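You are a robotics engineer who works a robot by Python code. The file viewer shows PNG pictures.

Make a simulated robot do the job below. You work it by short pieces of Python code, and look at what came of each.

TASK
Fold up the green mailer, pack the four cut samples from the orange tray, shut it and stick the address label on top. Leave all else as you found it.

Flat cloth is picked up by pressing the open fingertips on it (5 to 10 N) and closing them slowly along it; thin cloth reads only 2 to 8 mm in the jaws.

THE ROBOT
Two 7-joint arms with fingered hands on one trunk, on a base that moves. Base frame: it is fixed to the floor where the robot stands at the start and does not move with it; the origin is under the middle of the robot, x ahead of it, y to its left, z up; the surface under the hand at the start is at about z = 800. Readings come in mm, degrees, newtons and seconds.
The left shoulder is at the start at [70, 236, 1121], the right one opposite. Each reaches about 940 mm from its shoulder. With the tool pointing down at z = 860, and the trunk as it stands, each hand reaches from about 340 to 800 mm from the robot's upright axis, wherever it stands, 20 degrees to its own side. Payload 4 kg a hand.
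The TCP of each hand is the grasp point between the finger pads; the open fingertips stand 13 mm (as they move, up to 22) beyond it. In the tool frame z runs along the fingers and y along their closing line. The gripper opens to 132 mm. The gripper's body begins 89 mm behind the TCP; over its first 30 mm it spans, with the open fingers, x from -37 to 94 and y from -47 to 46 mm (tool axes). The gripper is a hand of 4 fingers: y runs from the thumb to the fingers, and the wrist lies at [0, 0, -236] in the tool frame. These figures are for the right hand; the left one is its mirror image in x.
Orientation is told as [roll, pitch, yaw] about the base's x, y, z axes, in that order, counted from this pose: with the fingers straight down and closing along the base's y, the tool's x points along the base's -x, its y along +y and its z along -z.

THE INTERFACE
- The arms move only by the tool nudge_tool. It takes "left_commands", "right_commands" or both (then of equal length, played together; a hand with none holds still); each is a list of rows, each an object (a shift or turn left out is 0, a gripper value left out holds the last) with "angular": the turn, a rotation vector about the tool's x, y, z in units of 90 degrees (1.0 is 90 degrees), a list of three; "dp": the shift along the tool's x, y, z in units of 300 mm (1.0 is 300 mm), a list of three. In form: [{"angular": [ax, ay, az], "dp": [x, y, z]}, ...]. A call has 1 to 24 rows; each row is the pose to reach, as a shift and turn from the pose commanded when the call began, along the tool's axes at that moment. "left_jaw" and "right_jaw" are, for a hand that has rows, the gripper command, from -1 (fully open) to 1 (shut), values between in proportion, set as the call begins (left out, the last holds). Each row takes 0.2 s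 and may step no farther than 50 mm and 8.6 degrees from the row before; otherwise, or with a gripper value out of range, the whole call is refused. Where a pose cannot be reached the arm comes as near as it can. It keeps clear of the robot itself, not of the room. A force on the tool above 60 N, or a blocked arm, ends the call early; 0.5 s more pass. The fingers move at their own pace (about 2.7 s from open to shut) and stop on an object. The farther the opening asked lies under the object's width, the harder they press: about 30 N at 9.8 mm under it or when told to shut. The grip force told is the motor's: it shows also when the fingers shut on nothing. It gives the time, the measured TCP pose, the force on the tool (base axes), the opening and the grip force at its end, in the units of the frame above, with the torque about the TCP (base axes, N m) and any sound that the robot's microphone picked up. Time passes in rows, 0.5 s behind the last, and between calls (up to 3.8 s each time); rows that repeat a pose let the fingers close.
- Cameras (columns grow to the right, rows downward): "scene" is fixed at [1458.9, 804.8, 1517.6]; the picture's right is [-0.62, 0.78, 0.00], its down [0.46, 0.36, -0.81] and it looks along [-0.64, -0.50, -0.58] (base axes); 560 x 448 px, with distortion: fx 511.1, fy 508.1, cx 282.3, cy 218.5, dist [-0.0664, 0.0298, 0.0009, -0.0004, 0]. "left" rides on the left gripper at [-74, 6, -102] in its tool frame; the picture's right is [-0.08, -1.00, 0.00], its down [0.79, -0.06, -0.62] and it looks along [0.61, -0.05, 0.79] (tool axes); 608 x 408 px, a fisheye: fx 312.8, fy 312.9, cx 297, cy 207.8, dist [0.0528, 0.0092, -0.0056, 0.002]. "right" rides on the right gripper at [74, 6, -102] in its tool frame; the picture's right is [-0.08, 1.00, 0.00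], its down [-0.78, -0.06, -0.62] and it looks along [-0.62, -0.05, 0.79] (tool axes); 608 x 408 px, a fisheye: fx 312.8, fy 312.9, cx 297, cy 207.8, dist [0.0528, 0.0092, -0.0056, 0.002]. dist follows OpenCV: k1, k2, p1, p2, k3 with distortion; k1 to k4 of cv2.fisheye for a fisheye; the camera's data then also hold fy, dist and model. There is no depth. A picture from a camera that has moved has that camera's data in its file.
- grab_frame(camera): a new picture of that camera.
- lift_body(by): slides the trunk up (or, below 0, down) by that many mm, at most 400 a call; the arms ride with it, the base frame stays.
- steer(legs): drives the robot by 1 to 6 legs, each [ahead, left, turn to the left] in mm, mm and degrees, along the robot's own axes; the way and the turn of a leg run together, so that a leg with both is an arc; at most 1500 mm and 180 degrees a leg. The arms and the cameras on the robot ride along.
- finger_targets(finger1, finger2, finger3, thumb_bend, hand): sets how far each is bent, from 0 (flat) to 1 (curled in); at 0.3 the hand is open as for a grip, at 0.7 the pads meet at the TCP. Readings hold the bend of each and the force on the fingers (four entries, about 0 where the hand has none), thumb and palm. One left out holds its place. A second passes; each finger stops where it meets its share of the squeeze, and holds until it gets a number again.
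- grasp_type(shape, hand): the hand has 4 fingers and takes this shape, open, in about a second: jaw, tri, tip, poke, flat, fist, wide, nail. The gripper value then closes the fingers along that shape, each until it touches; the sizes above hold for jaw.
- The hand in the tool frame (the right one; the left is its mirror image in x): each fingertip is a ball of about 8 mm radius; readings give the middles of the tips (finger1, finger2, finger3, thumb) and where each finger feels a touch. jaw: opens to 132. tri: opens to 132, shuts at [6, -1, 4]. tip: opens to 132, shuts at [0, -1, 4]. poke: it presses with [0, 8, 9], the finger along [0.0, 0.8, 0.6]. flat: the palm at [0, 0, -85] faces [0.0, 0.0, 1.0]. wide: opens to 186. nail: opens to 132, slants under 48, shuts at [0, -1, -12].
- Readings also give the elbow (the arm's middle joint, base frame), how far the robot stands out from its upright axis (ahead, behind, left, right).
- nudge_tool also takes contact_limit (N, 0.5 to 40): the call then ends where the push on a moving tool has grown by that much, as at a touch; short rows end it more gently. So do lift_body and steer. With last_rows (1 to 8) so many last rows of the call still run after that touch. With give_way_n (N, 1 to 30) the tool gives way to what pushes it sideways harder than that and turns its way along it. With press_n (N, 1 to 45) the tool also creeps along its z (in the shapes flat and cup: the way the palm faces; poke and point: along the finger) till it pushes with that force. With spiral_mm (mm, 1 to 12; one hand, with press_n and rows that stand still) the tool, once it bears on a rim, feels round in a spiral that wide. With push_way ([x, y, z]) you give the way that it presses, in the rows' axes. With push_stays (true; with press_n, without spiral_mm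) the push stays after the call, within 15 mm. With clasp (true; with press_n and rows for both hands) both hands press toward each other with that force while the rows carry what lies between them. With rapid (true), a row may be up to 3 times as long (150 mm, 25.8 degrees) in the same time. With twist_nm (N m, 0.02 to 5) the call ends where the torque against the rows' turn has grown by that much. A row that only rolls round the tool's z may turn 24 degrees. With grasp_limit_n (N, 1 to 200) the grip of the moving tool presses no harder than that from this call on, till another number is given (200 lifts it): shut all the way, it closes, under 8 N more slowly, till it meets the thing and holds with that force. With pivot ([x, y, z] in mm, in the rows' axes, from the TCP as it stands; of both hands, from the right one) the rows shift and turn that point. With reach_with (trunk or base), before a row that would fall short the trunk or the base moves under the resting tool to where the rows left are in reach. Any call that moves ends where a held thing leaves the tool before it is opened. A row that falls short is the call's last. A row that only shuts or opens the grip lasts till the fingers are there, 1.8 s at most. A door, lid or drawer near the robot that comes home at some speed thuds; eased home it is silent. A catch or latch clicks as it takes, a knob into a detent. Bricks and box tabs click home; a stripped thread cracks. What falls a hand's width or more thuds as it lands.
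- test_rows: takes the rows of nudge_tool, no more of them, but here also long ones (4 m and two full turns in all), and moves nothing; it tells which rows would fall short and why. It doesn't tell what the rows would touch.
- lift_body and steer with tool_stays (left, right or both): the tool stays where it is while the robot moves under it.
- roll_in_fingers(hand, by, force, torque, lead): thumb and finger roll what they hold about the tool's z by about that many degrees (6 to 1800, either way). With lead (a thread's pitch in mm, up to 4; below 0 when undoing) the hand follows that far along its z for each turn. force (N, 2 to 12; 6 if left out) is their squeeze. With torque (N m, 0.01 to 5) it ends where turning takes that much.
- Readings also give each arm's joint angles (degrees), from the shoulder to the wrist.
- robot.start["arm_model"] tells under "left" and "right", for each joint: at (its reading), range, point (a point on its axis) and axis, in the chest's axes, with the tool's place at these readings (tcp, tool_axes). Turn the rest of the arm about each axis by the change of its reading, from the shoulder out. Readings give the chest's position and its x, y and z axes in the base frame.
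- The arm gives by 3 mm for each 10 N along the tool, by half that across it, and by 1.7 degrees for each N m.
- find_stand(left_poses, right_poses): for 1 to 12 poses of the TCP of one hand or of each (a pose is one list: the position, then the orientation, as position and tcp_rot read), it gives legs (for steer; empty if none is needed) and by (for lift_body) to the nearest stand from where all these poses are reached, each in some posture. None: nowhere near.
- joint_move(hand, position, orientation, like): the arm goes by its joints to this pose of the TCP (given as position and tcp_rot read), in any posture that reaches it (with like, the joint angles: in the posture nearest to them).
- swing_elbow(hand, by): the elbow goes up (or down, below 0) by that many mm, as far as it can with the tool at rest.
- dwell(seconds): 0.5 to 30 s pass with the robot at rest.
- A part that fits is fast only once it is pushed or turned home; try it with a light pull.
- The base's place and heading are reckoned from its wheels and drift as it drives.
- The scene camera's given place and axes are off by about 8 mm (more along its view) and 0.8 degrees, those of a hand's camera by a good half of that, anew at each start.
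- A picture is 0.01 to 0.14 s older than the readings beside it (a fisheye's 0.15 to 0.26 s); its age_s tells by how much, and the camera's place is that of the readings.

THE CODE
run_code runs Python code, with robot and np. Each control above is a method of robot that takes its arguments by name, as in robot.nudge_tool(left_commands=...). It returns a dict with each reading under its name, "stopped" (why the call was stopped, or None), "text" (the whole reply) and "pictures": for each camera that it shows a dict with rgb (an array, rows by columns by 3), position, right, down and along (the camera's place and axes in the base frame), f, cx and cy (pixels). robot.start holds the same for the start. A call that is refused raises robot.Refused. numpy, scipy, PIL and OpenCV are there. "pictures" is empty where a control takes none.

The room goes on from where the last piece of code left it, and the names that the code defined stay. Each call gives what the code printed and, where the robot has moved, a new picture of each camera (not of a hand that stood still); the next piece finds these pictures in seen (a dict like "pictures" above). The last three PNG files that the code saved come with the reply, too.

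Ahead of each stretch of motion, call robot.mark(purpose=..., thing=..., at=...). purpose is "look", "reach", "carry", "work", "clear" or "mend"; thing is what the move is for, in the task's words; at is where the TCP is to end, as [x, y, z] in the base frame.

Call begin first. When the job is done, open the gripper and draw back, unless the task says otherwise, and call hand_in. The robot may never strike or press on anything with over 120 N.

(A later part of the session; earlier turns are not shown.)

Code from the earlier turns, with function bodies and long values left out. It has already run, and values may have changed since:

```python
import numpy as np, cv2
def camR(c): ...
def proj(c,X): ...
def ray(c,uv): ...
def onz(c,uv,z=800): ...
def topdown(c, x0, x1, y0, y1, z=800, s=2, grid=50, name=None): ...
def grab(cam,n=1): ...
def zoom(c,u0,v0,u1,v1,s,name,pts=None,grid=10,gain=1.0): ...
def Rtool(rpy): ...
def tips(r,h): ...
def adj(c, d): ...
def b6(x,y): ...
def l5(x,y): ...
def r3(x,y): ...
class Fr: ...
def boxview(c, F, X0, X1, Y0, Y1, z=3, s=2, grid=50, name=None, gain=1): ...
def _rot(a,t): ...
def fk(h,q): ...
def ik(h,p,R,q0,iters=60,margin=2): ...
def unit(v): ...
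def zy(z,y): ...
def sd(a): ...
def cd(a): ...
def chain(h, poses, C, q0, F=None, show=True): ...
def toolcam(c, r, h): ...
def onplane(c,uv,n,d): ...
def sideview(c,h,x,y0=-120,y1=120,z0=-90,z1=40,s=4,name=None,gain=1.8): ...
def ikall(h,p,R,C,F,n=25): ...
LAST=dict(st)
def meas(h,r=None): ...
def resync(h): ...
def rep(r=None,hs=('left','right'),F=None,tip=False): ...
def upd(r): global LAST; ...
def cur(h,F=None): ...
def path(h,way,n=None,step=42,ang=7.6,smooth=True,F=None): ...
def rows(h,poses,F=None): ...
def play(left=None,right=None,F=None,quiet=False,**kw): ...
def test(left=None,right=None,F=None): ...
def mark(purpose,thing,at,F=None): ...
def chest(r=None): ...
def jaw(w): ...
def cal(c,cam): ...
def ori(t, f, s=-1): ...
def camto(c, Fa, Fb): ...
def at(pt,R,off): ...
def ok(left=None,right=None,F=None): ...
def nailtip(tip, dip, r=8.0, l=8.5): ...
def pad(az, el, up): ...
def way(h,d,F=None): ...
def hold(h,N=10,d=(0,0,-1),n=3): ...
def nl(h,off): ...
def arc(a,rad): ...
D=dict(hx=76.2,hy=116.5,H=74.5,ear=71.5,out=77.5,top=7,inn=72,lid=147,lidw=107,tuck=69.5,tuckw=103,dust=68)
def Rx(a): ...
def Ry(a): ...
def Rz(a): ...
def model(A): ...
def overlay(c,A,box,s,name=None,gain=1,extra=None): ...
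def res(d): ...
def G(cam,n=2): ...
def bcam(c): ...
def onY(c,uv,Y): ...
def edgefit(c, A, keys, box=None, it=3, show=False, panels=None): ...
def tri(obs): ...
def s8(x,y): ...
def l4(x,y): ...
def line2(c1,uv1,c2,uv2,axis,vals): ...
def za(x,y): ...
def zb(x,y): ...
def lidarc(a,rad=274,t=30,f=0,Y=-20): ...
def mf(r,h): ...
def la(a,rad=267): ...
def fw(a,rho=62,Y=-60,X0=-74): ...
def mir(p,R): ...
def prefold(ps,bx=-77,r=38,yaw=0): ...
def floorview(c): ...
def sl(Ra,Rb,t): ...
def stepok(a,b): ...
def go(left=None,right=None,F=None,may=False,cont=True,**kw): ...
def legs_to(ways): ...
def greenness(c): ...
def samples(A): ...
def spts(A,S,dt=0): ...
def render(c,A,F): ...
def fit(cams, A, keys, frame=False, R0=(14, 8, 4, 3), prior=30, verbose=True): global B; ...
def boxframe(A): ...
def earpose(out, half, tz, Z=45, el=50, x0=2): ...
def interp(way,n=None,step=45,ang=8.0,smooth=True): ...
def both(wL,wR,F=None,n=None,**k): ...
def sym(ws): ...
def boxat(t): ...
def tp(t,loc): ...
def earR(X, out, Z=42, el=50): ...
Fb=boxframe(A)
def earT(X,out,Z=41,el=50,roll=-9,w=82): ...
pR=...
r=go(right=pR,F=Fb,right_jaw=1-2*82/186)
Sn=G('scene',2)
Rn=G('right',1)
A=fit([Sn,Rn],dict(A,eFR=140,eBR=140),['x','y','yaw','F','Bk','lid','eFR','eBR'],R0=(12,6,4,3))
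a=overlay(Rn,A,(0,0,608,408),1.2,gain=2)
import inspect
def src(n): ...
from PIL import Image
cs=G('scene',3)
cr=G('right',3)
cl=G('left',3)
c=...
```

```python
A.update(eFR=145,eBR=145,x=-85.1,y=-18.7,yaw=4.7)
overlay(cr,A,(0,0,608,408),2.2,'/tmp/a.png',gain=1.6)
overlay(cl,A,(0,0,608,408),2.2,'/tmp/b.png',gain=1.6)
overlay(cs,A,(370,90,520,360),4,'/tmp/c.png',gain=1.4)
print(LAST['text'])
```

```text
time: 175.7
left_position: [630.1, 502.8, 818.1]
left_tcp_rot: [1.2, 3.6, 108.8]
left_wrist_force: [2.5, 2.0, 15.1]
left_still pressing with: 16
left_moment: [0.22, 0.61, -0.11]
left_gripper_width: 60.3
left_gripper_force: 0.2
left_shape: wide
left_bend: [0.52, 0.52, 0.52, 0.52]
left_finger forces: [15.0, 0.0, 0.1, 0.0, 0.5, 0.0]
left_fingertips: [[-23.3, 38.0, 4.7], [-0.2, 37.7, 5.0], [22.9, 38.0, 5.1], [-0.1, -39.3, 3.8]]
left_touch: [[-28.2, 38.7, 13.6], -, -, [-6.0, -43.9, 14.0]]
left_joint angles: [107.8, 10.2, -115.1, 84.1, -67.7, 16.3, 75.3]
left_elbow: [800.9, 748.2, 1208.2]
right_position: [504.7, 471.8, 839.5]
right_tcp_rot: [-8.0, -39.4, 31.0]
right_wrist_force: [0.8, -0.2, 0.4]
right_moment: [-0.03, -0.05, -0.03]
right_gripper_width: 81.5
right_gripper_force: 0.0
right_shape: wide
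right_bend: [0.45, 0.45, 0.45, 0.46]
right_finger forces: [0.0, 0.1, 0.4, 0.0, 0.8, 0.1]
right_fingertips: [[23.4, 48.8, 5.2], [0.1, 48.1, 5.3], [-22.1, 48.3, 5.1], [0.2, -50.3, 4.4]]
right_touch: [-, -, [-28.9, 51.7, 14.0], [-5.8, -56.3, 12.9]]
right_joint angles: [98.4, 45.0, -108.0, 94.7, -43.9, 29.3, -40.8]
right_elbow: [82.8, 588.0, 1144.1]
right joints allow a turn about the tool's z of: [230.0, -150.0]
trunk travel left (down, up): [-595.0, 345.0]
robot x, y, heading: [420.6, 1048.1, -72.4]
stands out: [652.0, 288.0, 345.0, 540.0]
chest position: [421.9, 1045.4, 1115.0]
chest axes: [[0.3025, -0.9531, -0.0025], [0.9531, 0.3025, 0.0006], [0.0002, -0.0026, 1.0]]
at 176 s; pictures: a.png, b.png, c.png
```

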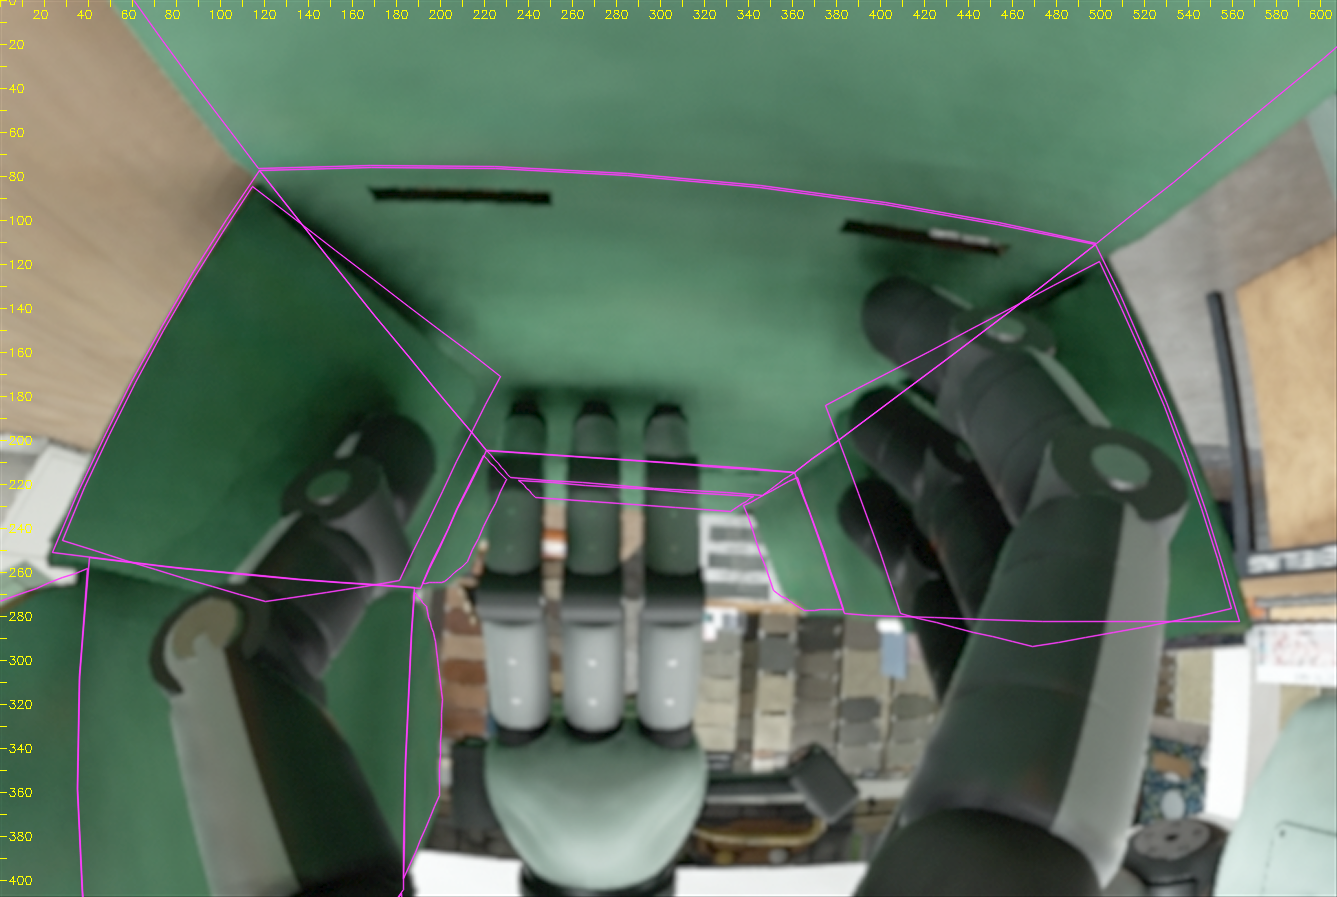

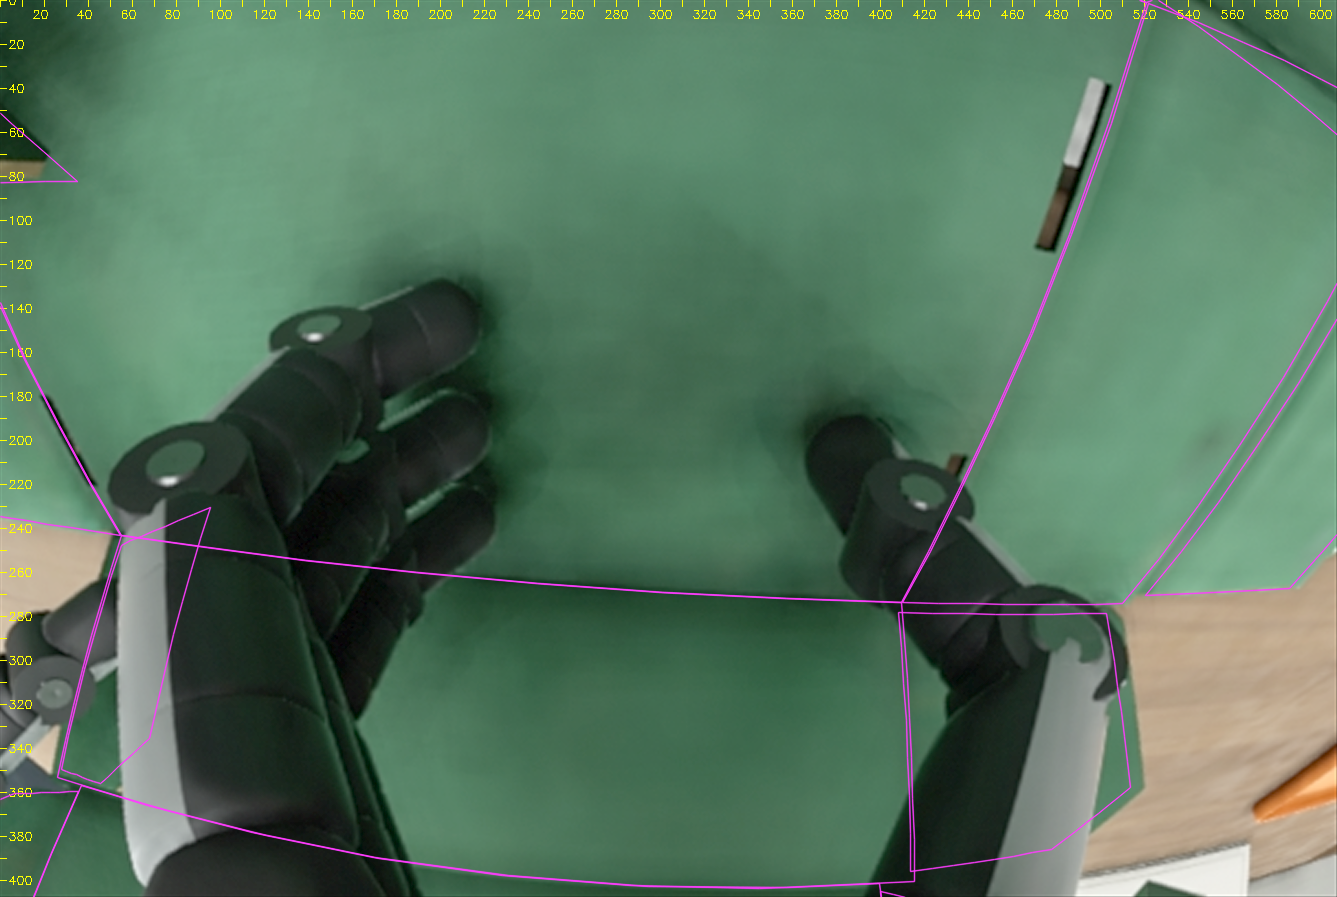

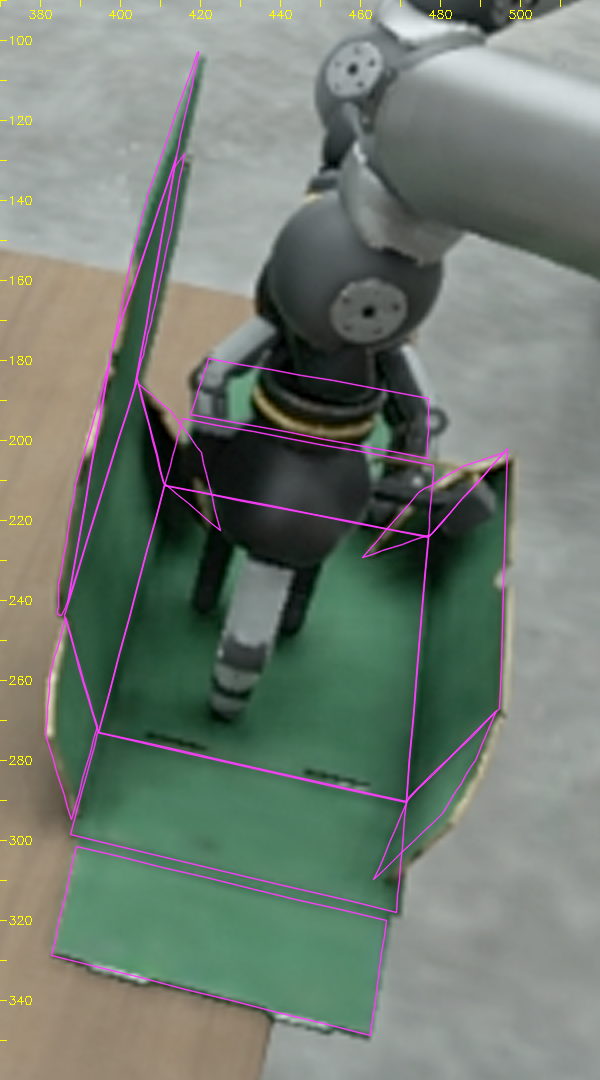

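```python
rep(F=Fb,tip=True)
p,R=cur('right',Fb); print(p)
wj=lambda w: float(np.clip(1-2*w/186,-1,1))
p1=p+[-4,0,0]
mark('work','right ears of the mailer',p1,Fb)
r=go(right=path('right',[(p1,R)],n=3,F=Fb),F=Fb,right_jaw=wj(120))
rep(F=Fb,tip=True)
cr=G('right',2); cs=G('scene',2)
A.update(eFR=165,eBR=165,F=66,Bk=68,eFL=3)
overlay(cr,A,(0,0,608,408),2.2,'/tmp/a.png',gain=1.6)
overlay(cs,A,(370,90,520,360),4,'/tmp/c.png',gain=1.4)
```

```text
t 175.7 stopped: None {}
  left [16.9 42.6 18.1] z [ 0.06 -0.02 -1.  ] y [-0.01 -1.    0.02] F [-1.1  3.  15.1] w 60.3 g 0.2 ff [15.0, 0.0, 0.1, 0.0, 0.5, 0.0] q [ 108   10 -115   84  -68   16   75]
     tips [[-6.4, 4.7, 12.7], [16.6, 4.8, 13.9], [39.7, 4.3, 15.2], [17.4, 81.8, 13.5]]
  right [  4.8 -86.   39.5] z [ 0.01  0.64 -0.77] y [-0.99 -0.12 -0.11] F [0.5 0.7 0.4] w 81.5 g 0.0 ff [0.0, 0.1, 0.4, 0.0, 0.8, 0.1] q [  98   45 -108   95  -44   29  -41]
     tips [[-39.7, -106.0, 15.4], [-42.6, -88.2, 30.2], [-46.3, -71.6, 44.4], [54.5, -77.6, 41.4]]
[  5.6 -86.2  38.9]
t 176.8 stopped: None {}
  right [  0.2 -84.7  40.1] z [ 0.01  0.64 -0.77] y [-0.99 -0.12 -0.11] F [ 0.1 -0.9 -0.3] w 122.0 g 0.0 ff [0.0, 0.0, 0.8, 0.0, 0.9, 0.0] q [  98   45 -108   96  -44   29  -40]
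t 176.8 stopped: None {}
  left [16.8 42.4 18.1] z [ 0.06 -0.02 -1.  ] y [-0.01 -1.    0.02] F [-1.8  2.5 15.6] w 60.3 g 0.1 ff [15.3, 0.0, 0.1, 0.0, 0.4, 0.0] q [ 108   10 -115   84  -68   16   75]
     tips [[-6.5, 4.5, 12.7], [16.6, 4.6, 13.9], [39.6, 4.1, 15.2], [17.3, 81.6, 13.5]]
  right [  0.2 -84.7  40.1] z [ 0.01  0.64 -0.77] y [-0.99 -0.12 -0.11] F [ 0.1 -0.9 -0.3] w 122.0 g 0.0 ff [0.0, 0.0, 0.8, 0.0, 0.9, 0.0] q [  98   45 -108   96  -44   29  -40]
     tips [[-62.4, -106.7, 15.1], [-67.2, -89.2, 28.5], [-77.8, -74.7, 44.0], [74.8, -75.6, 46.8]]
at 177 s; pictures: scene, right, a.png, c.png
```

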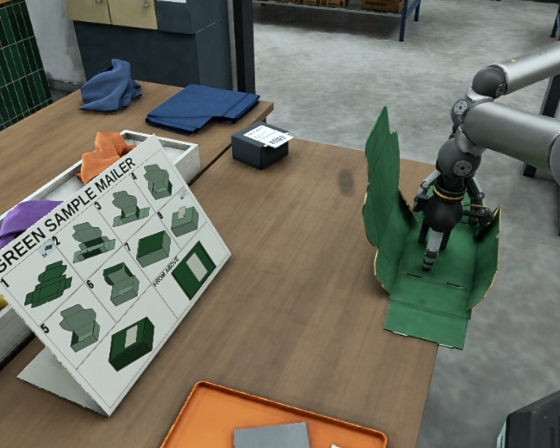

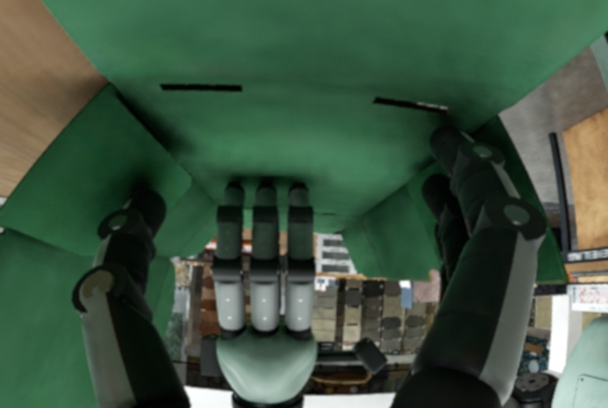

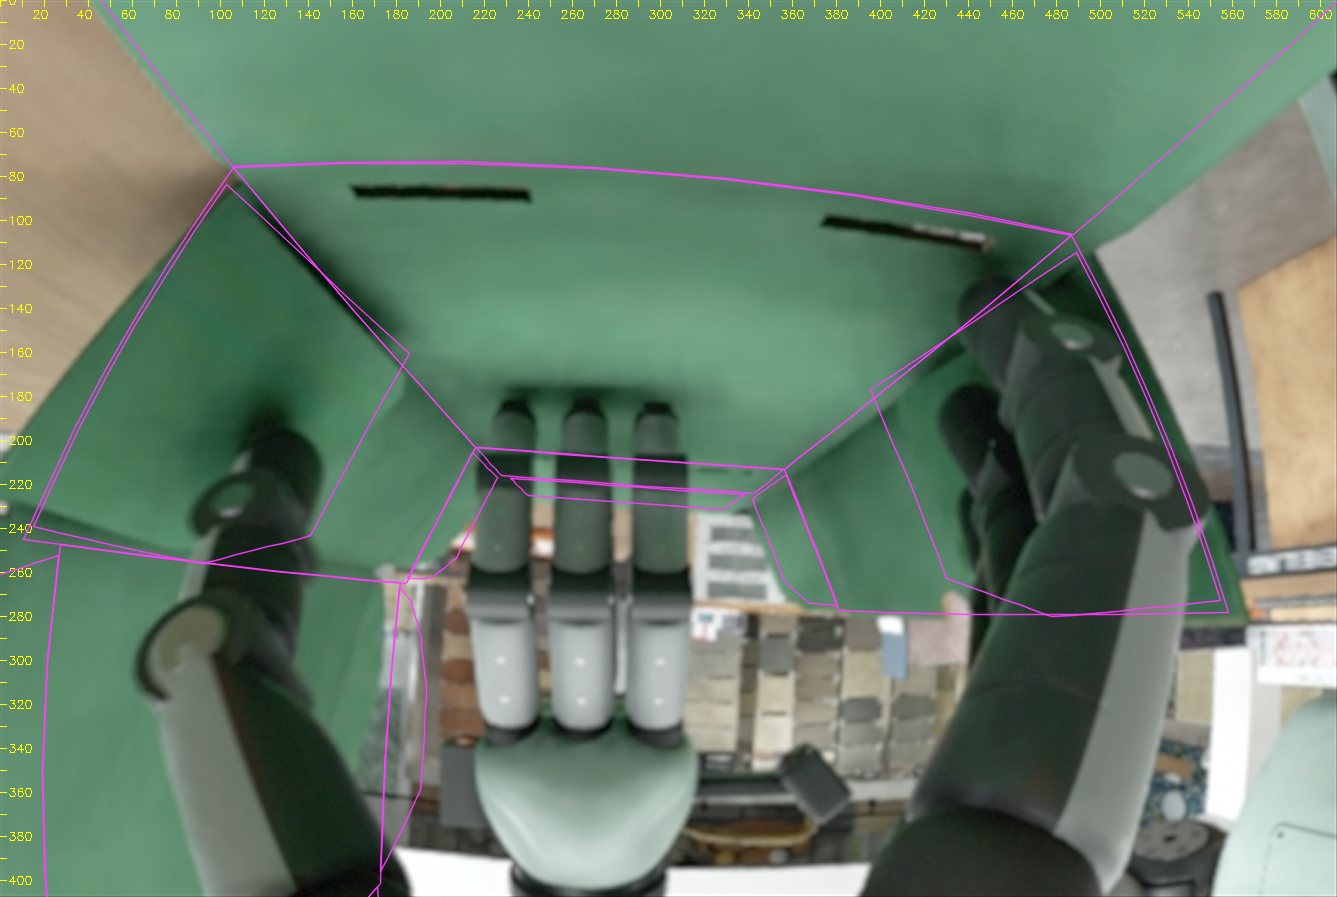

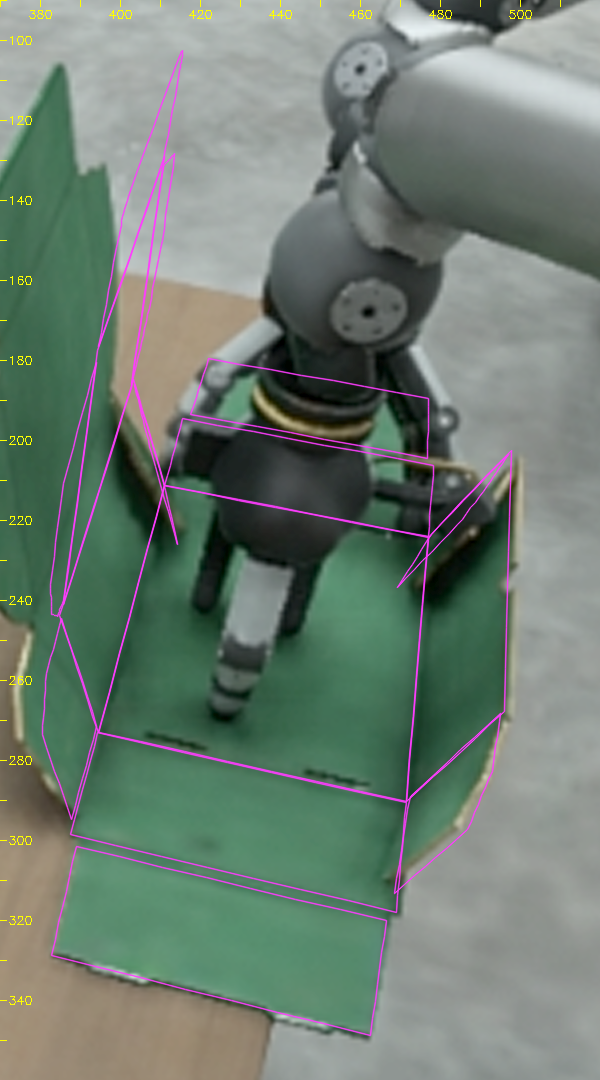

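```python
W=[earT(54,-36),earT(52,-28),earT(50,-18),earT(48,-5),earT(48,10),earT(48,28),earT(50,48,Z=46)]
mark('clear','right ears of the mailer',W[-1][0],Fb)
r=go(right=W,F=Fb,right_jaw=wj(82))
rep(F=Fb,tip=True)
cr=G('right',2); cs=G('scene',2); cl=G('left',2)
A.update(eFR=88,eBR=85,F=70,Bk=68)
A=fit([cs,cr,cl],A,['x','y','yaw','F','Bk','lid','tuck'])
overlay(cr,A,(0,0,608,408),2.2,'/tmp/a.png',gain=1.6)
overlay(cl,A,(0,0,608,408),2.2,'/tmp/b.png',gain=1.6)
overlay(cs,A,(370,90,520,360),4,'/tmp/c.png',gain=1.4)
```

```text
t 179.3 stopped: stopped in row 7 (right hand): the held thing left the tool; the commanded pose is now the measured one {}
  right [  -2.4 -134.8   38.7] z [ 0.01  0.64 -0.77] y [-0.99 -0.12 -0.11] F [-0.8 -0.4  0.2] w 65.8 g 0.0 ff [0.1, 0.0, 0.2, 0.1, 0.2, 0.1] q [ 100   50 -110   95  -46   32  -46]
t 180.2 stopped: None {}
  right [  -0.6 -172.3   44.5] z [ 0.01  0.64 -0.77] y [-0.99 -0.11 -0.11] F [-0.3 -0.8  0.2] w 80.2 g 0.0 ff [0.1, 0.1, 0.0, 0.0, 0.0, 0.0] q [ 101   53 -111   93  -48   36  -50]
t 180.2 stopped: None {}
  left [16.8 41.8 18. ] z [ 0.06 -0.02 -1.  ] y [-0.01 -1.    0.02] F [-1.1  2.5 15.5] w 61.0 g 0.1 ff [16.5, 0.0, 0.1, 0.1, 0.0, 0.0] q [ 108   10 -115   84  -68   16   75]
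     tips [[-6.4, 3.8, 12.7], [16.6, 3.9, 13.9], [39.7, 3.5, 15.2], [17.8, 82.0, 14.9]]
  right [  -0.6 -172.3   44.5] z [ 0.01  0.64 -0.77] y [-0.99 -0.11 -0.11] F [-0.3 -0.8  0.2] w 80.2 g 0.0 ff [0.1, 0.1, 0.0, 0.0, 0.0, 0.0] q [ 101   53 -111   93  -48   36  -50]
     tips [[-45.0, -192.2, 21.4], [-49.1, -174.5, 34.6], [-52.6, -157.7, 49.8], [48.8, -163.4, 47.0]]
{'x': -84.2, 'y': -17.9, 'yaw': 5.1, 'F': 63.6, 'Bk': 56.2, 'lid': 20.8, 'tuck': 1.2} n [170, 52, 16] rms 1.11
at 180 s; pictures: scene, right, a.png, b.png, c.png
```

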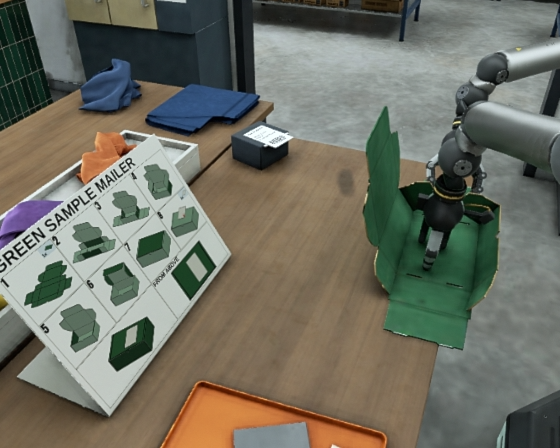

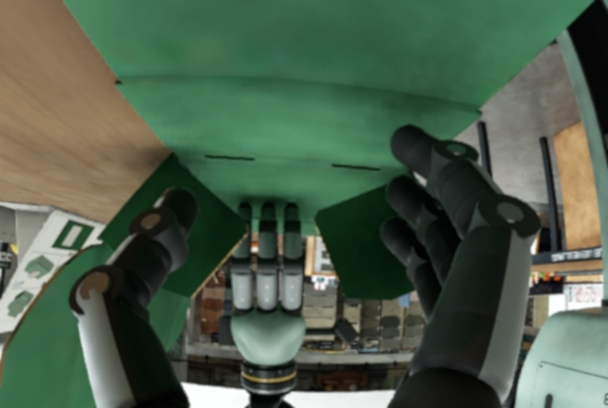

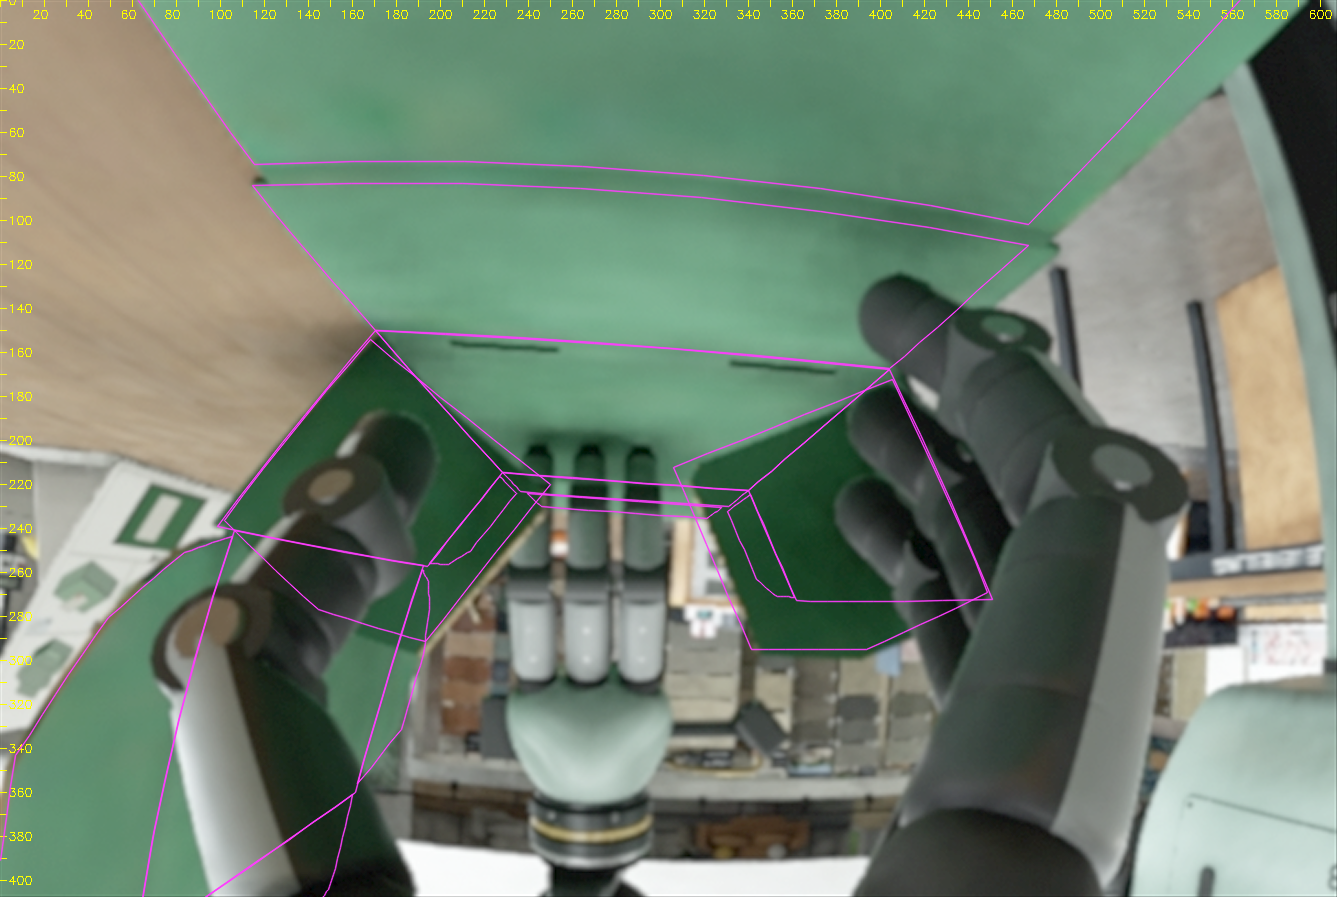

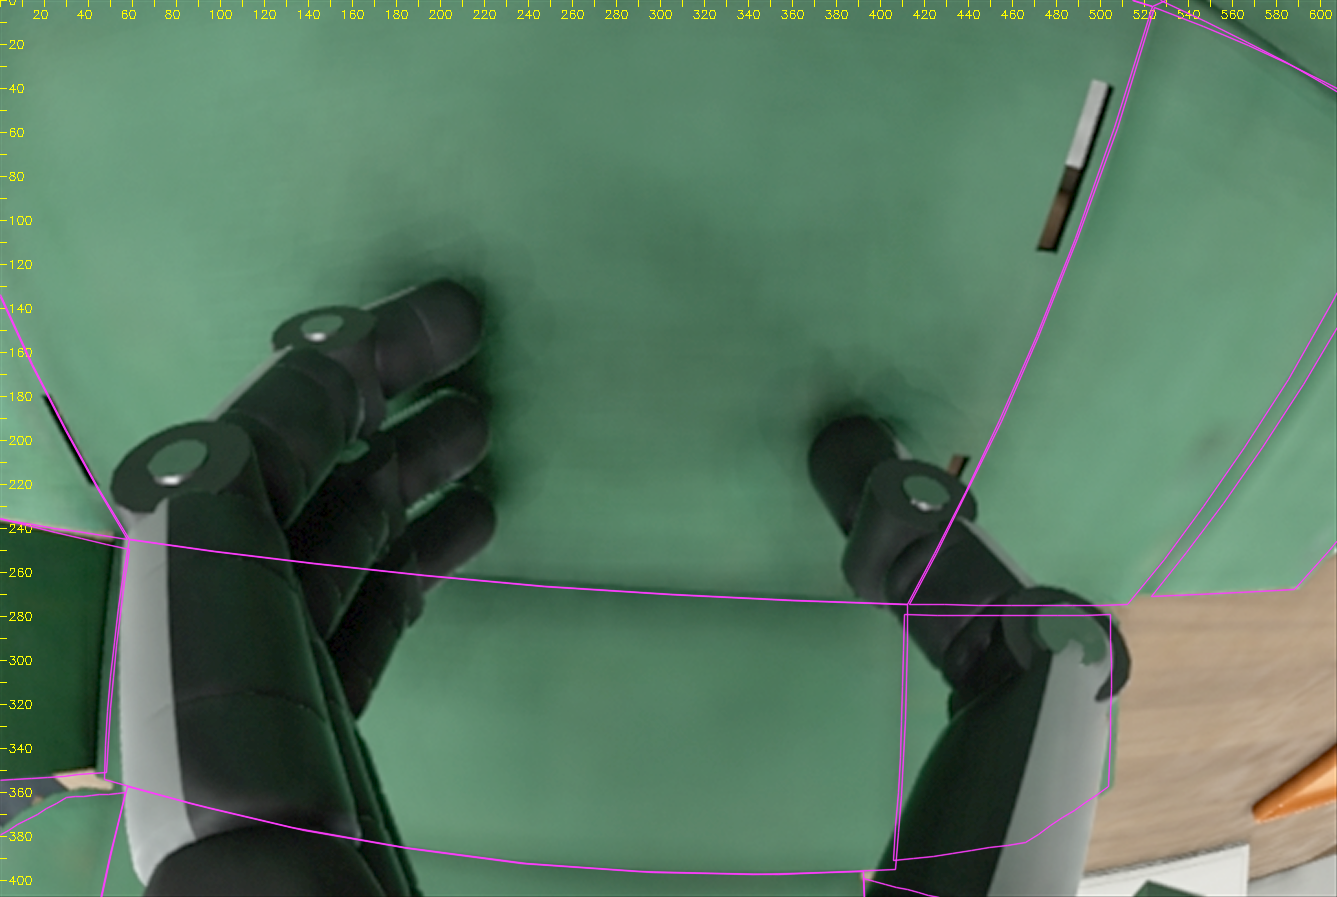

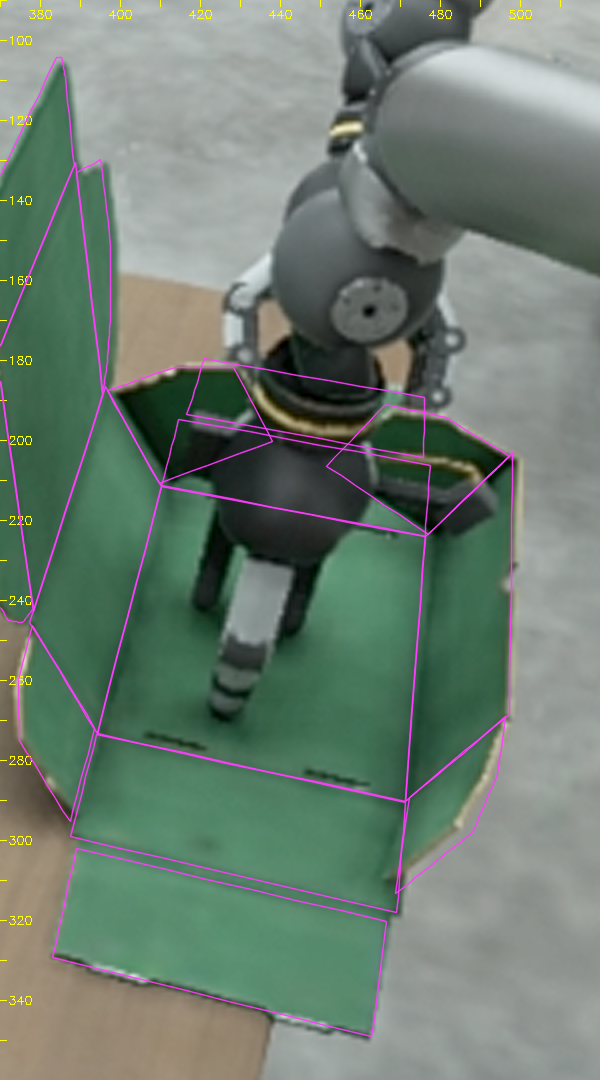

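```python
Fb=boxframe(A); print(Fb.o,Fb.h)
def wallT(X,Y,Z,g,el=40,roll=-12):
    R=Rz(g)@zy([0,cd(el),-sd(el)],[-1,0,0])@Rz(roll); return at([X,Y,Z],R,[0,-104,-13])
def show(W,offs):
    for p,R in W: print(p.round(),[ (p+R@np.array(o,float)).round().tolist() for o in offs])
W=[wallT(133,-140,48,15),wallT(129,-103,44,15),wallT(91,-103,44,15),wallT(96,-103,44,0),wallT(116,-105,44,-2),wallT(108,-142,50,0)]
show(W,[(0,-104,-13),(-23,102,-13),(23,102,-13),(94,0,-89)])
print(cur('right',Fb)[0])
P=path('right',W,F=Fb,step=20); print(len(P), ok(right=P,F=Fb))
```

```text
[585.3 504.  800. ] -70.39393001764634
[  36. -170.   23.] [[133.0, -140.0, 48.0], [-63.0, -206.0, 32.0], [-46.0, -231.0, -2.0], [88.0, -288.0, 10.0]]
[  32. -133.   19.] [[129.0, -103.0, 44.0], [-67.0, -169.0, 28.0], [-50.0, -194.0, -6.0], [84.0, -251.0, 6.0]]
[  -6. -133.   19.] [[91.0, -103.0, 44.0], [-105.0, -169.0, 28.0], [-88.0, -194.0, -6.0], [46.0, -251.0, 6.0]]
[  -6. -107.   19.] [[96.0, -103.0, 44.0], [-110.0, -116.0, 28.0], [-101.0, -145.0, -6.0], [14.0, -234.0, 6.0]]
[  14. -105.   19.] [[116.0, -105.0, 44.0], [-91.0, -111.0, 28.0], [-82.0, -140.0, -6.0], [29.0, -233.0, 6.0]]
[   6. -146.   25.] [[108.0, -142.0, 50.0], [-98.0, -155.0, 34.0], [-89.0, -184.0, -0.0], [26.0, -273.0, 12.0]]
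[  -2.4 -172.9   43.9]
12 True
at 180 s; pictures: scene
```

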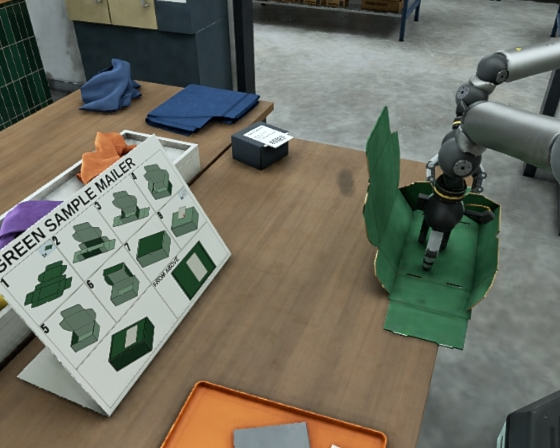

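```python
def wallT(X,Y,Z,g,el=40,roll=-2):
    R=Rz(g)@zy([0,cd(el),-sd(el)],[-1,0,0])@Rz(roll); return at([X,Y,Z],R,[0,-104,-13])
W=[wallT(133,-140,46,17),wallT(129,-102,42,17),wallT(91,-102,42,17),wallT(96,-103,42,-1),wallT(117,-105,42,-2),wallT(108,-142,48,0)]
show(W,[(0,-104,-13),(-23,102,-13),(23,102,-13),(94,0,-89)])
P0=path('right',W[:1],F=Fb,n=6)
seg=[]; prev=W[0]
for w,n in zip(W[1:],(2,3,3,2,2)):
    seg+=interp([prev,w],n=n); prev=w
P=P0+seg; print(len(P), ok(right=P,F=Fb))
```

```text
[  31. -163.   35.] [[133.0, -140.0, 46.0], [-68.0, -191.0, 58.0], [-57.0, -219.0, 23.0], [72.0, -285.0, 20.0]]
[  27. -125.   31.] [[129.0, -102.0, 42.0], [-72.0, -153.0, 54.0], [-61.0, -181.0, 19.0], [68.0, -247.0, 16.0]]
[ -11. -125.   31.] [[91.0, -102.0, 42.0], [-110.0, -153.0, 54.0], [-99.0, -181.0, 19.0], [30.0, -247.0, 16.0]]
[ -8. -94.  31.] [[96.0, -103.0, 42.0], [-110.0, -89.0, 54.0], [-109.0, -119.0, 19.0], [-7.0, -222.0, 16.0]]
[ 13. -94.  31.] [[117.0, -105.0, 42.0], [-89.0, -88.0, 54.0], [-89.0, -117.0, 19.0], [12.0, -222.0, 16.0]]
[   4. -134.   37.] [[108.0, -142.0, 48.0], [-99.0, -132.0, 60.0], [-97.0, -161.0, 25.0], [7.0, -263.0, 22.0]]
18 True
at 180 s; pictures: scene
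```

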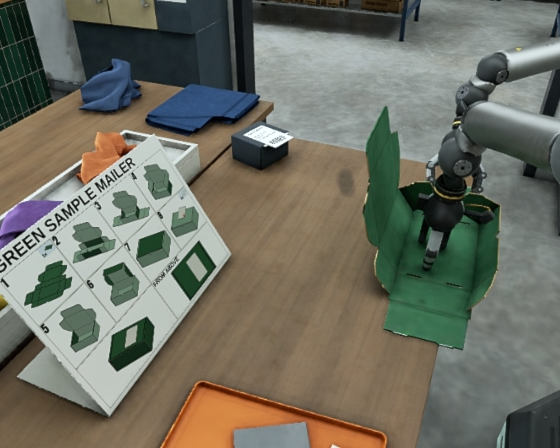

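```python
def segs(h,W,ns,F=None):
    out=[]; prev=cur(h,F)
    for w,n in zip(W,ns):
        out+=interp([prev,w],n=n); prev=w
    return out
W=[wallT(133,-142,46,11),wallT(130,-103,42,13),wallT(92,-102,42,12,roll=-3)]
show(W,[(0,-104,-13),(-23,102,-13),(23,102,-13),(94,0,-89)])
mark('work','back wall of the mailer',W[-1][0],Fb)
r=go(right=segs('right',W,(7,2,4),Fb),F=Fb,right_jaw=-1)
rep(F=Fb,tip=True); print(r['right_fingertips'],r['right_touch'])
cr=G('right',2); cs=G('scene',2); cl=G('left',2)
A.update(Bk=84,lid=15)
A=fit([cs,cr,cl],A,['x','y','yaw','F','Bk','lid','tuck'])
overlay(cr,A,(0,0,608,408),2.2,'/tmp/a.png',gain=1.6)
overlay(cs,A,(370,90,520,360),4,'/tmp/c.png',gain=1.4)
```

```text
[  30. -154.   35.] [[133.0, -142.0, 46.0], [-72.0, -171.0, 58.0], [-65.0, -200.0, 23.0], [57.0, -280.0, 20.0]]
[  27. -119.   31.] [[130.0, -103.0, 42.0], [-74.0, -140.0, 54.0], [-65.0, -168.0, 19.0], [59.0, -243.0, 16.0]]
[ -11. -117.   29.] [[92.0, -102.0, 42.0], [-112.0, -137.0, 51.0], [-104.0, -166.0, 16.0], [21.0, -242.0, 15.0]]
t 183.3 stopped: None {}
  right [  -9.2 -117.9   30.8] z [-0.15  0.75 -0.64] y [-0.97 -0.23 -0.04] F [ 1.  -2.   0.1] w 185.7 g 0.1 ff [0.1, 0.1, 0.0, 0.0, 2.3, 0.0] q [  94   46 -109   84  -45   48  -54]
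t 183.3 stopped: None {}
  left [16.1 41.3 17.7] z [ 0.06 -0.02 -1.  ] y [-0.02 -1.    0.02] F [-1.   2.3 16.9] w 60.4 g 0.1 ff [14.8, 0.0, 0.0, 0.0, 1.8, 0.1] q [ 108   10 -115   84  -68   16   75]
     tips [[-7.4, 3.6, 12.3], [15.7, 3.6, 13.5], [38.7, 2.9, 14.8], [17.1, 80.8, 13.9]]
  right [  -9.2 -117.9   30.8] z [-0.15  0.75 -0.64] y [-0.97 -0.23 -0.04] F [ 1.  -2.   0.1] w 185.7 g 0.1 ff [0.1, 0.1, 0.0, 0.0, 2.3, 0.0] q [  94   46 -109   84  -45   48  -54]
     tips [[-103.2, -166.4, 17.2], [-105.1, -150.5, 34.2], [-111.1, -138.2, 51.7], [93.2, -106.7, 46.8]]
[[23.0, 103.3, -13.4], [-0.2, 100.7, -12.0], [-22.2, 102.8, -13.0], [-0.4, -102.7, -17.5]] [None, None, None, [-5.4, -88.1, -31.1]]
{'x': -85.8, 'y': -16.8, 'yaw': 4.7, 'F': 64.8, 'Bk': 84.6, 'lid': 17.8, 'tuck': 1.6} n [183, 19, 11] rms 0.93
at 183 s; pictures: scene, right, a.png, c.png
```

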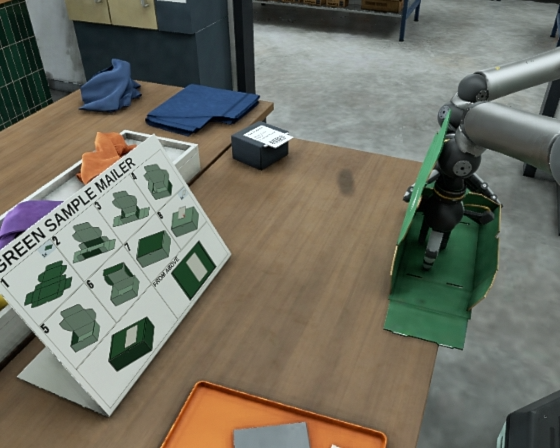

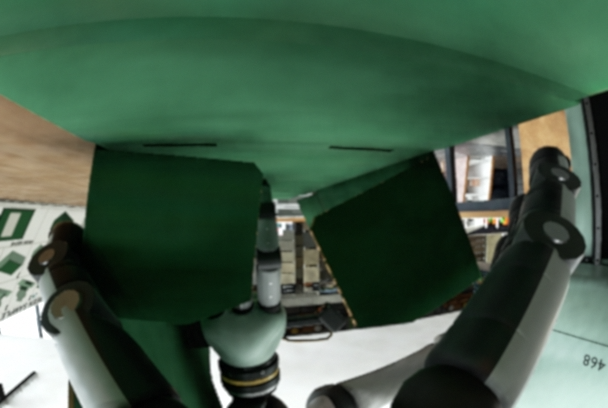

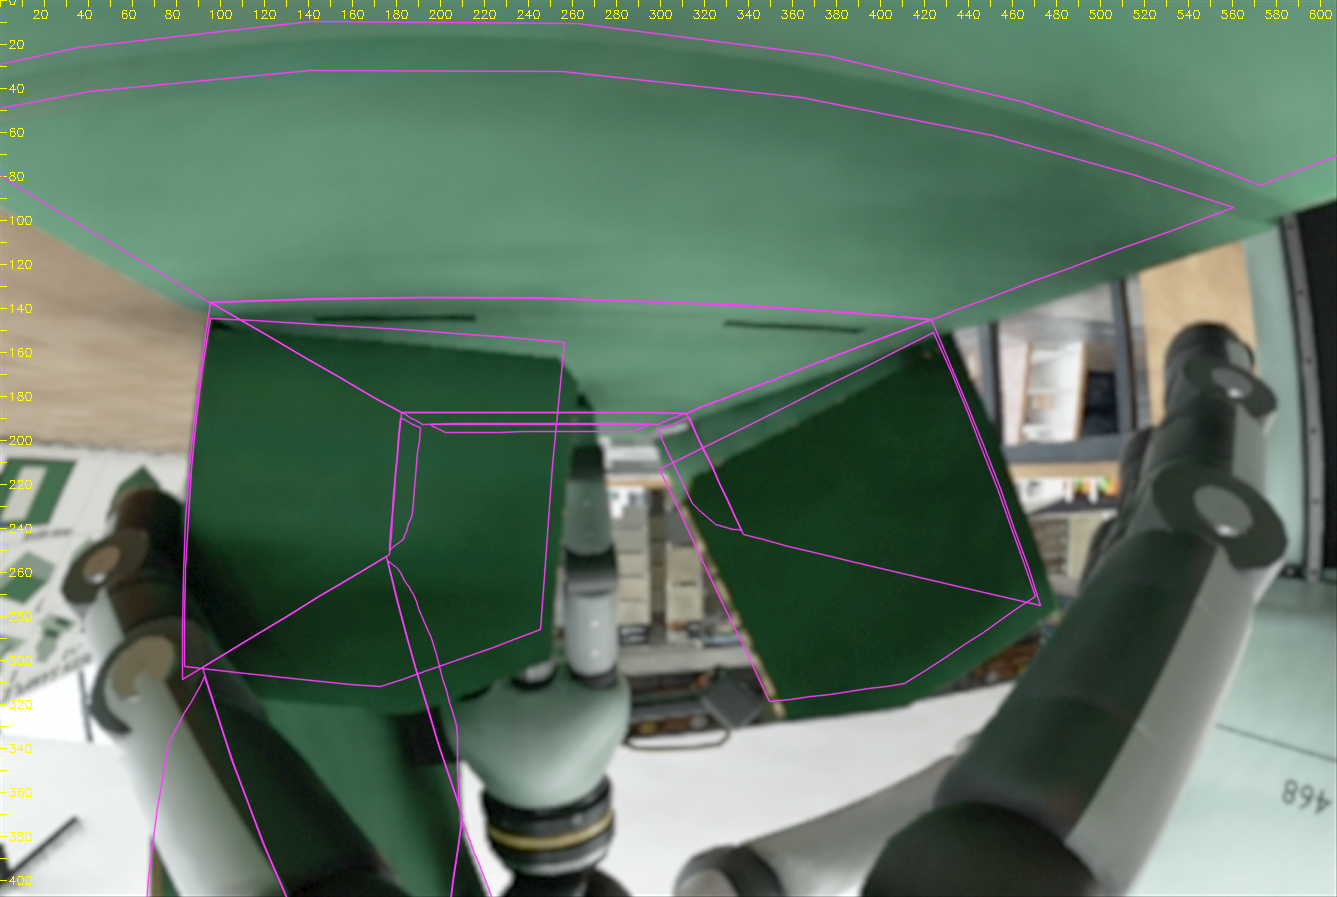

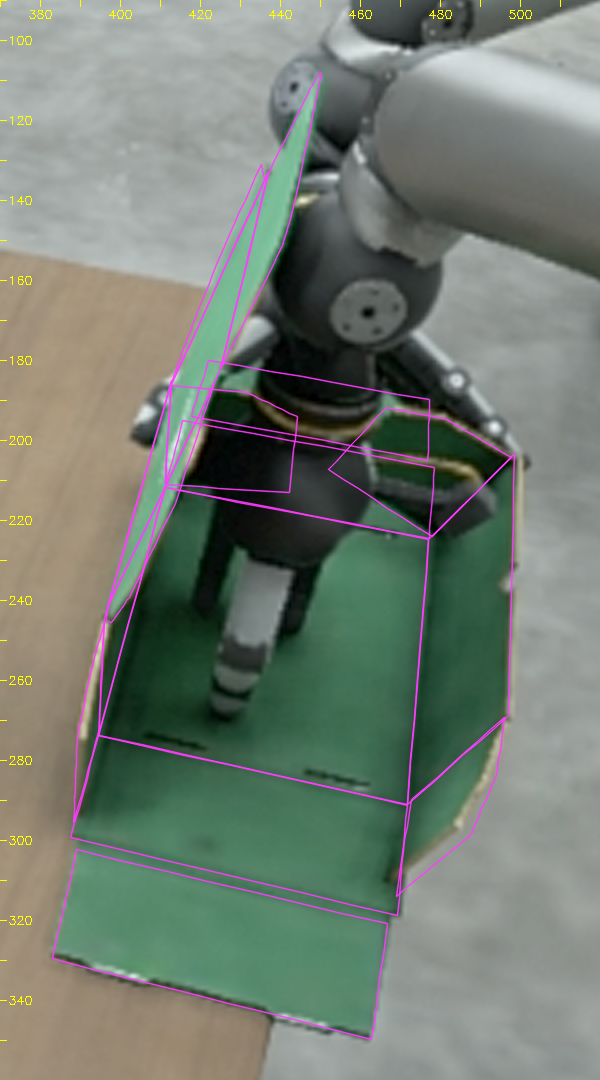

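```python
W=[wallT(88,-102,42,8,roll=-5),wallT(90,-103,42,2,roll=-5),wallT(111,-103,42,2,roll=-5)]
show(W,[(0,-104,-13),(-23,102,-13),(23,102,-13),(94,0,-89)])
mark('work','front wall of the mailer',W[-1][0],Fb)
r=go(right=segs('right',W,(2,2,3),Fb),F=Fb,right_jaw=-1)
rep(F=Fb,tip=True); print(r['right_fingertips'],r['right_touch'])
cr=G('right',2); cs=G('scene',2); cl=G('left',2)
A.update(Bk=79,F=86)
A=fit([cs,cr,cl],A,['x','y','yaw','F','Bk','lid','tuck'])
overlay(cr,A,(0,0,608,408),2.2,'/tmp/a.png',gain=1.6)
overlay(cs,A,(370,90,520,360),4,'/tmp/c.png',gain=1.4)
```

```text
[ -15. -112.   27.] [[88.0, -102.0, 42.0], [-118.0, -128.0, 46.0], [-110.0, -156.0, 11.0], [11.0, -238.0, 12.0]]
[ -14. -102.   27.] [[90.0, -103.0, 42.0], [-117.0, -107.0, 46.0], [-112.0, -136.0, 11.0], [-1.0, -230.0, 12.0]]
[   7. -102.   27.] [[111.0, -103.0, 42.0], [-96.0, -107.0, 46.0], [-91.0, -136.0, 11.0], [20.0, -230.0, 12.0]]
t 185.1 stopped: None {}
  right [   6.  -104.1   26.5] z [-0.04  0.77 -0.64] y [-0.99 -0.1  -0.06] F [-1.8 -5.2  2.4] w 184.8 g 0.0 ff [0.1, 0.0, 4.7, 0.0, 0.0, 0.0] q [  90   48 -104   88  -41   39  -46]
t 185.1 stopped: None {}
  left [16.  41.1 18.1] z [ 0.07 -0.02 -1.  ] y [-0.01 -1.    0.02] F [ 0.   2.8 16.8] w 60.4 g 0.1 ff [15.3, 0.1, 0.1, 0.1, 1.4, 0.0] q [ 108   10 -115   84  -68   16   75]
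     tips [[-7.4, 3.3, 12.6], [15.7, 3.3, 13.8], [38.7, 2.7, 15.3], [17.5, 81.5, 13.4]]
  right [   6.  -104.1   26.5] z [-0.04  0.77 -0.64] y [-0.99 -0.1  -0.06] F [-1.8 -5.2  2.4] w 184.8 g 0.0 ff [0.1, 0.0, 4.7, 0.0, 0.0, 0.0] q [  90   48 -104   88  -41   39  -46]
     tips [[-93.5, -139.3, 11.1], [-93.6, -123.3, 28.1], [-95.9, -109.4, 45.5], [108.6, -106.9, 44.4]]
[[23.0, 103.3, -13.4], [-0.2, 100.7, -12.0], [-22.5, 100.5, -12.4], [-0.4, -102.7, -17.5]] [None, None, [-27.4, 85.5, -27.6], None]
{'x': -87.0, 'y': -17.7, 'yaw': 4.5, 'F': 89.6, 'Bk': 79.3, 'lid': 16.9, 'tuck': 5.9} n [246, 13, 15] rms 0.94
at 185 s; pictures: scene, right, a.png, c.png
```

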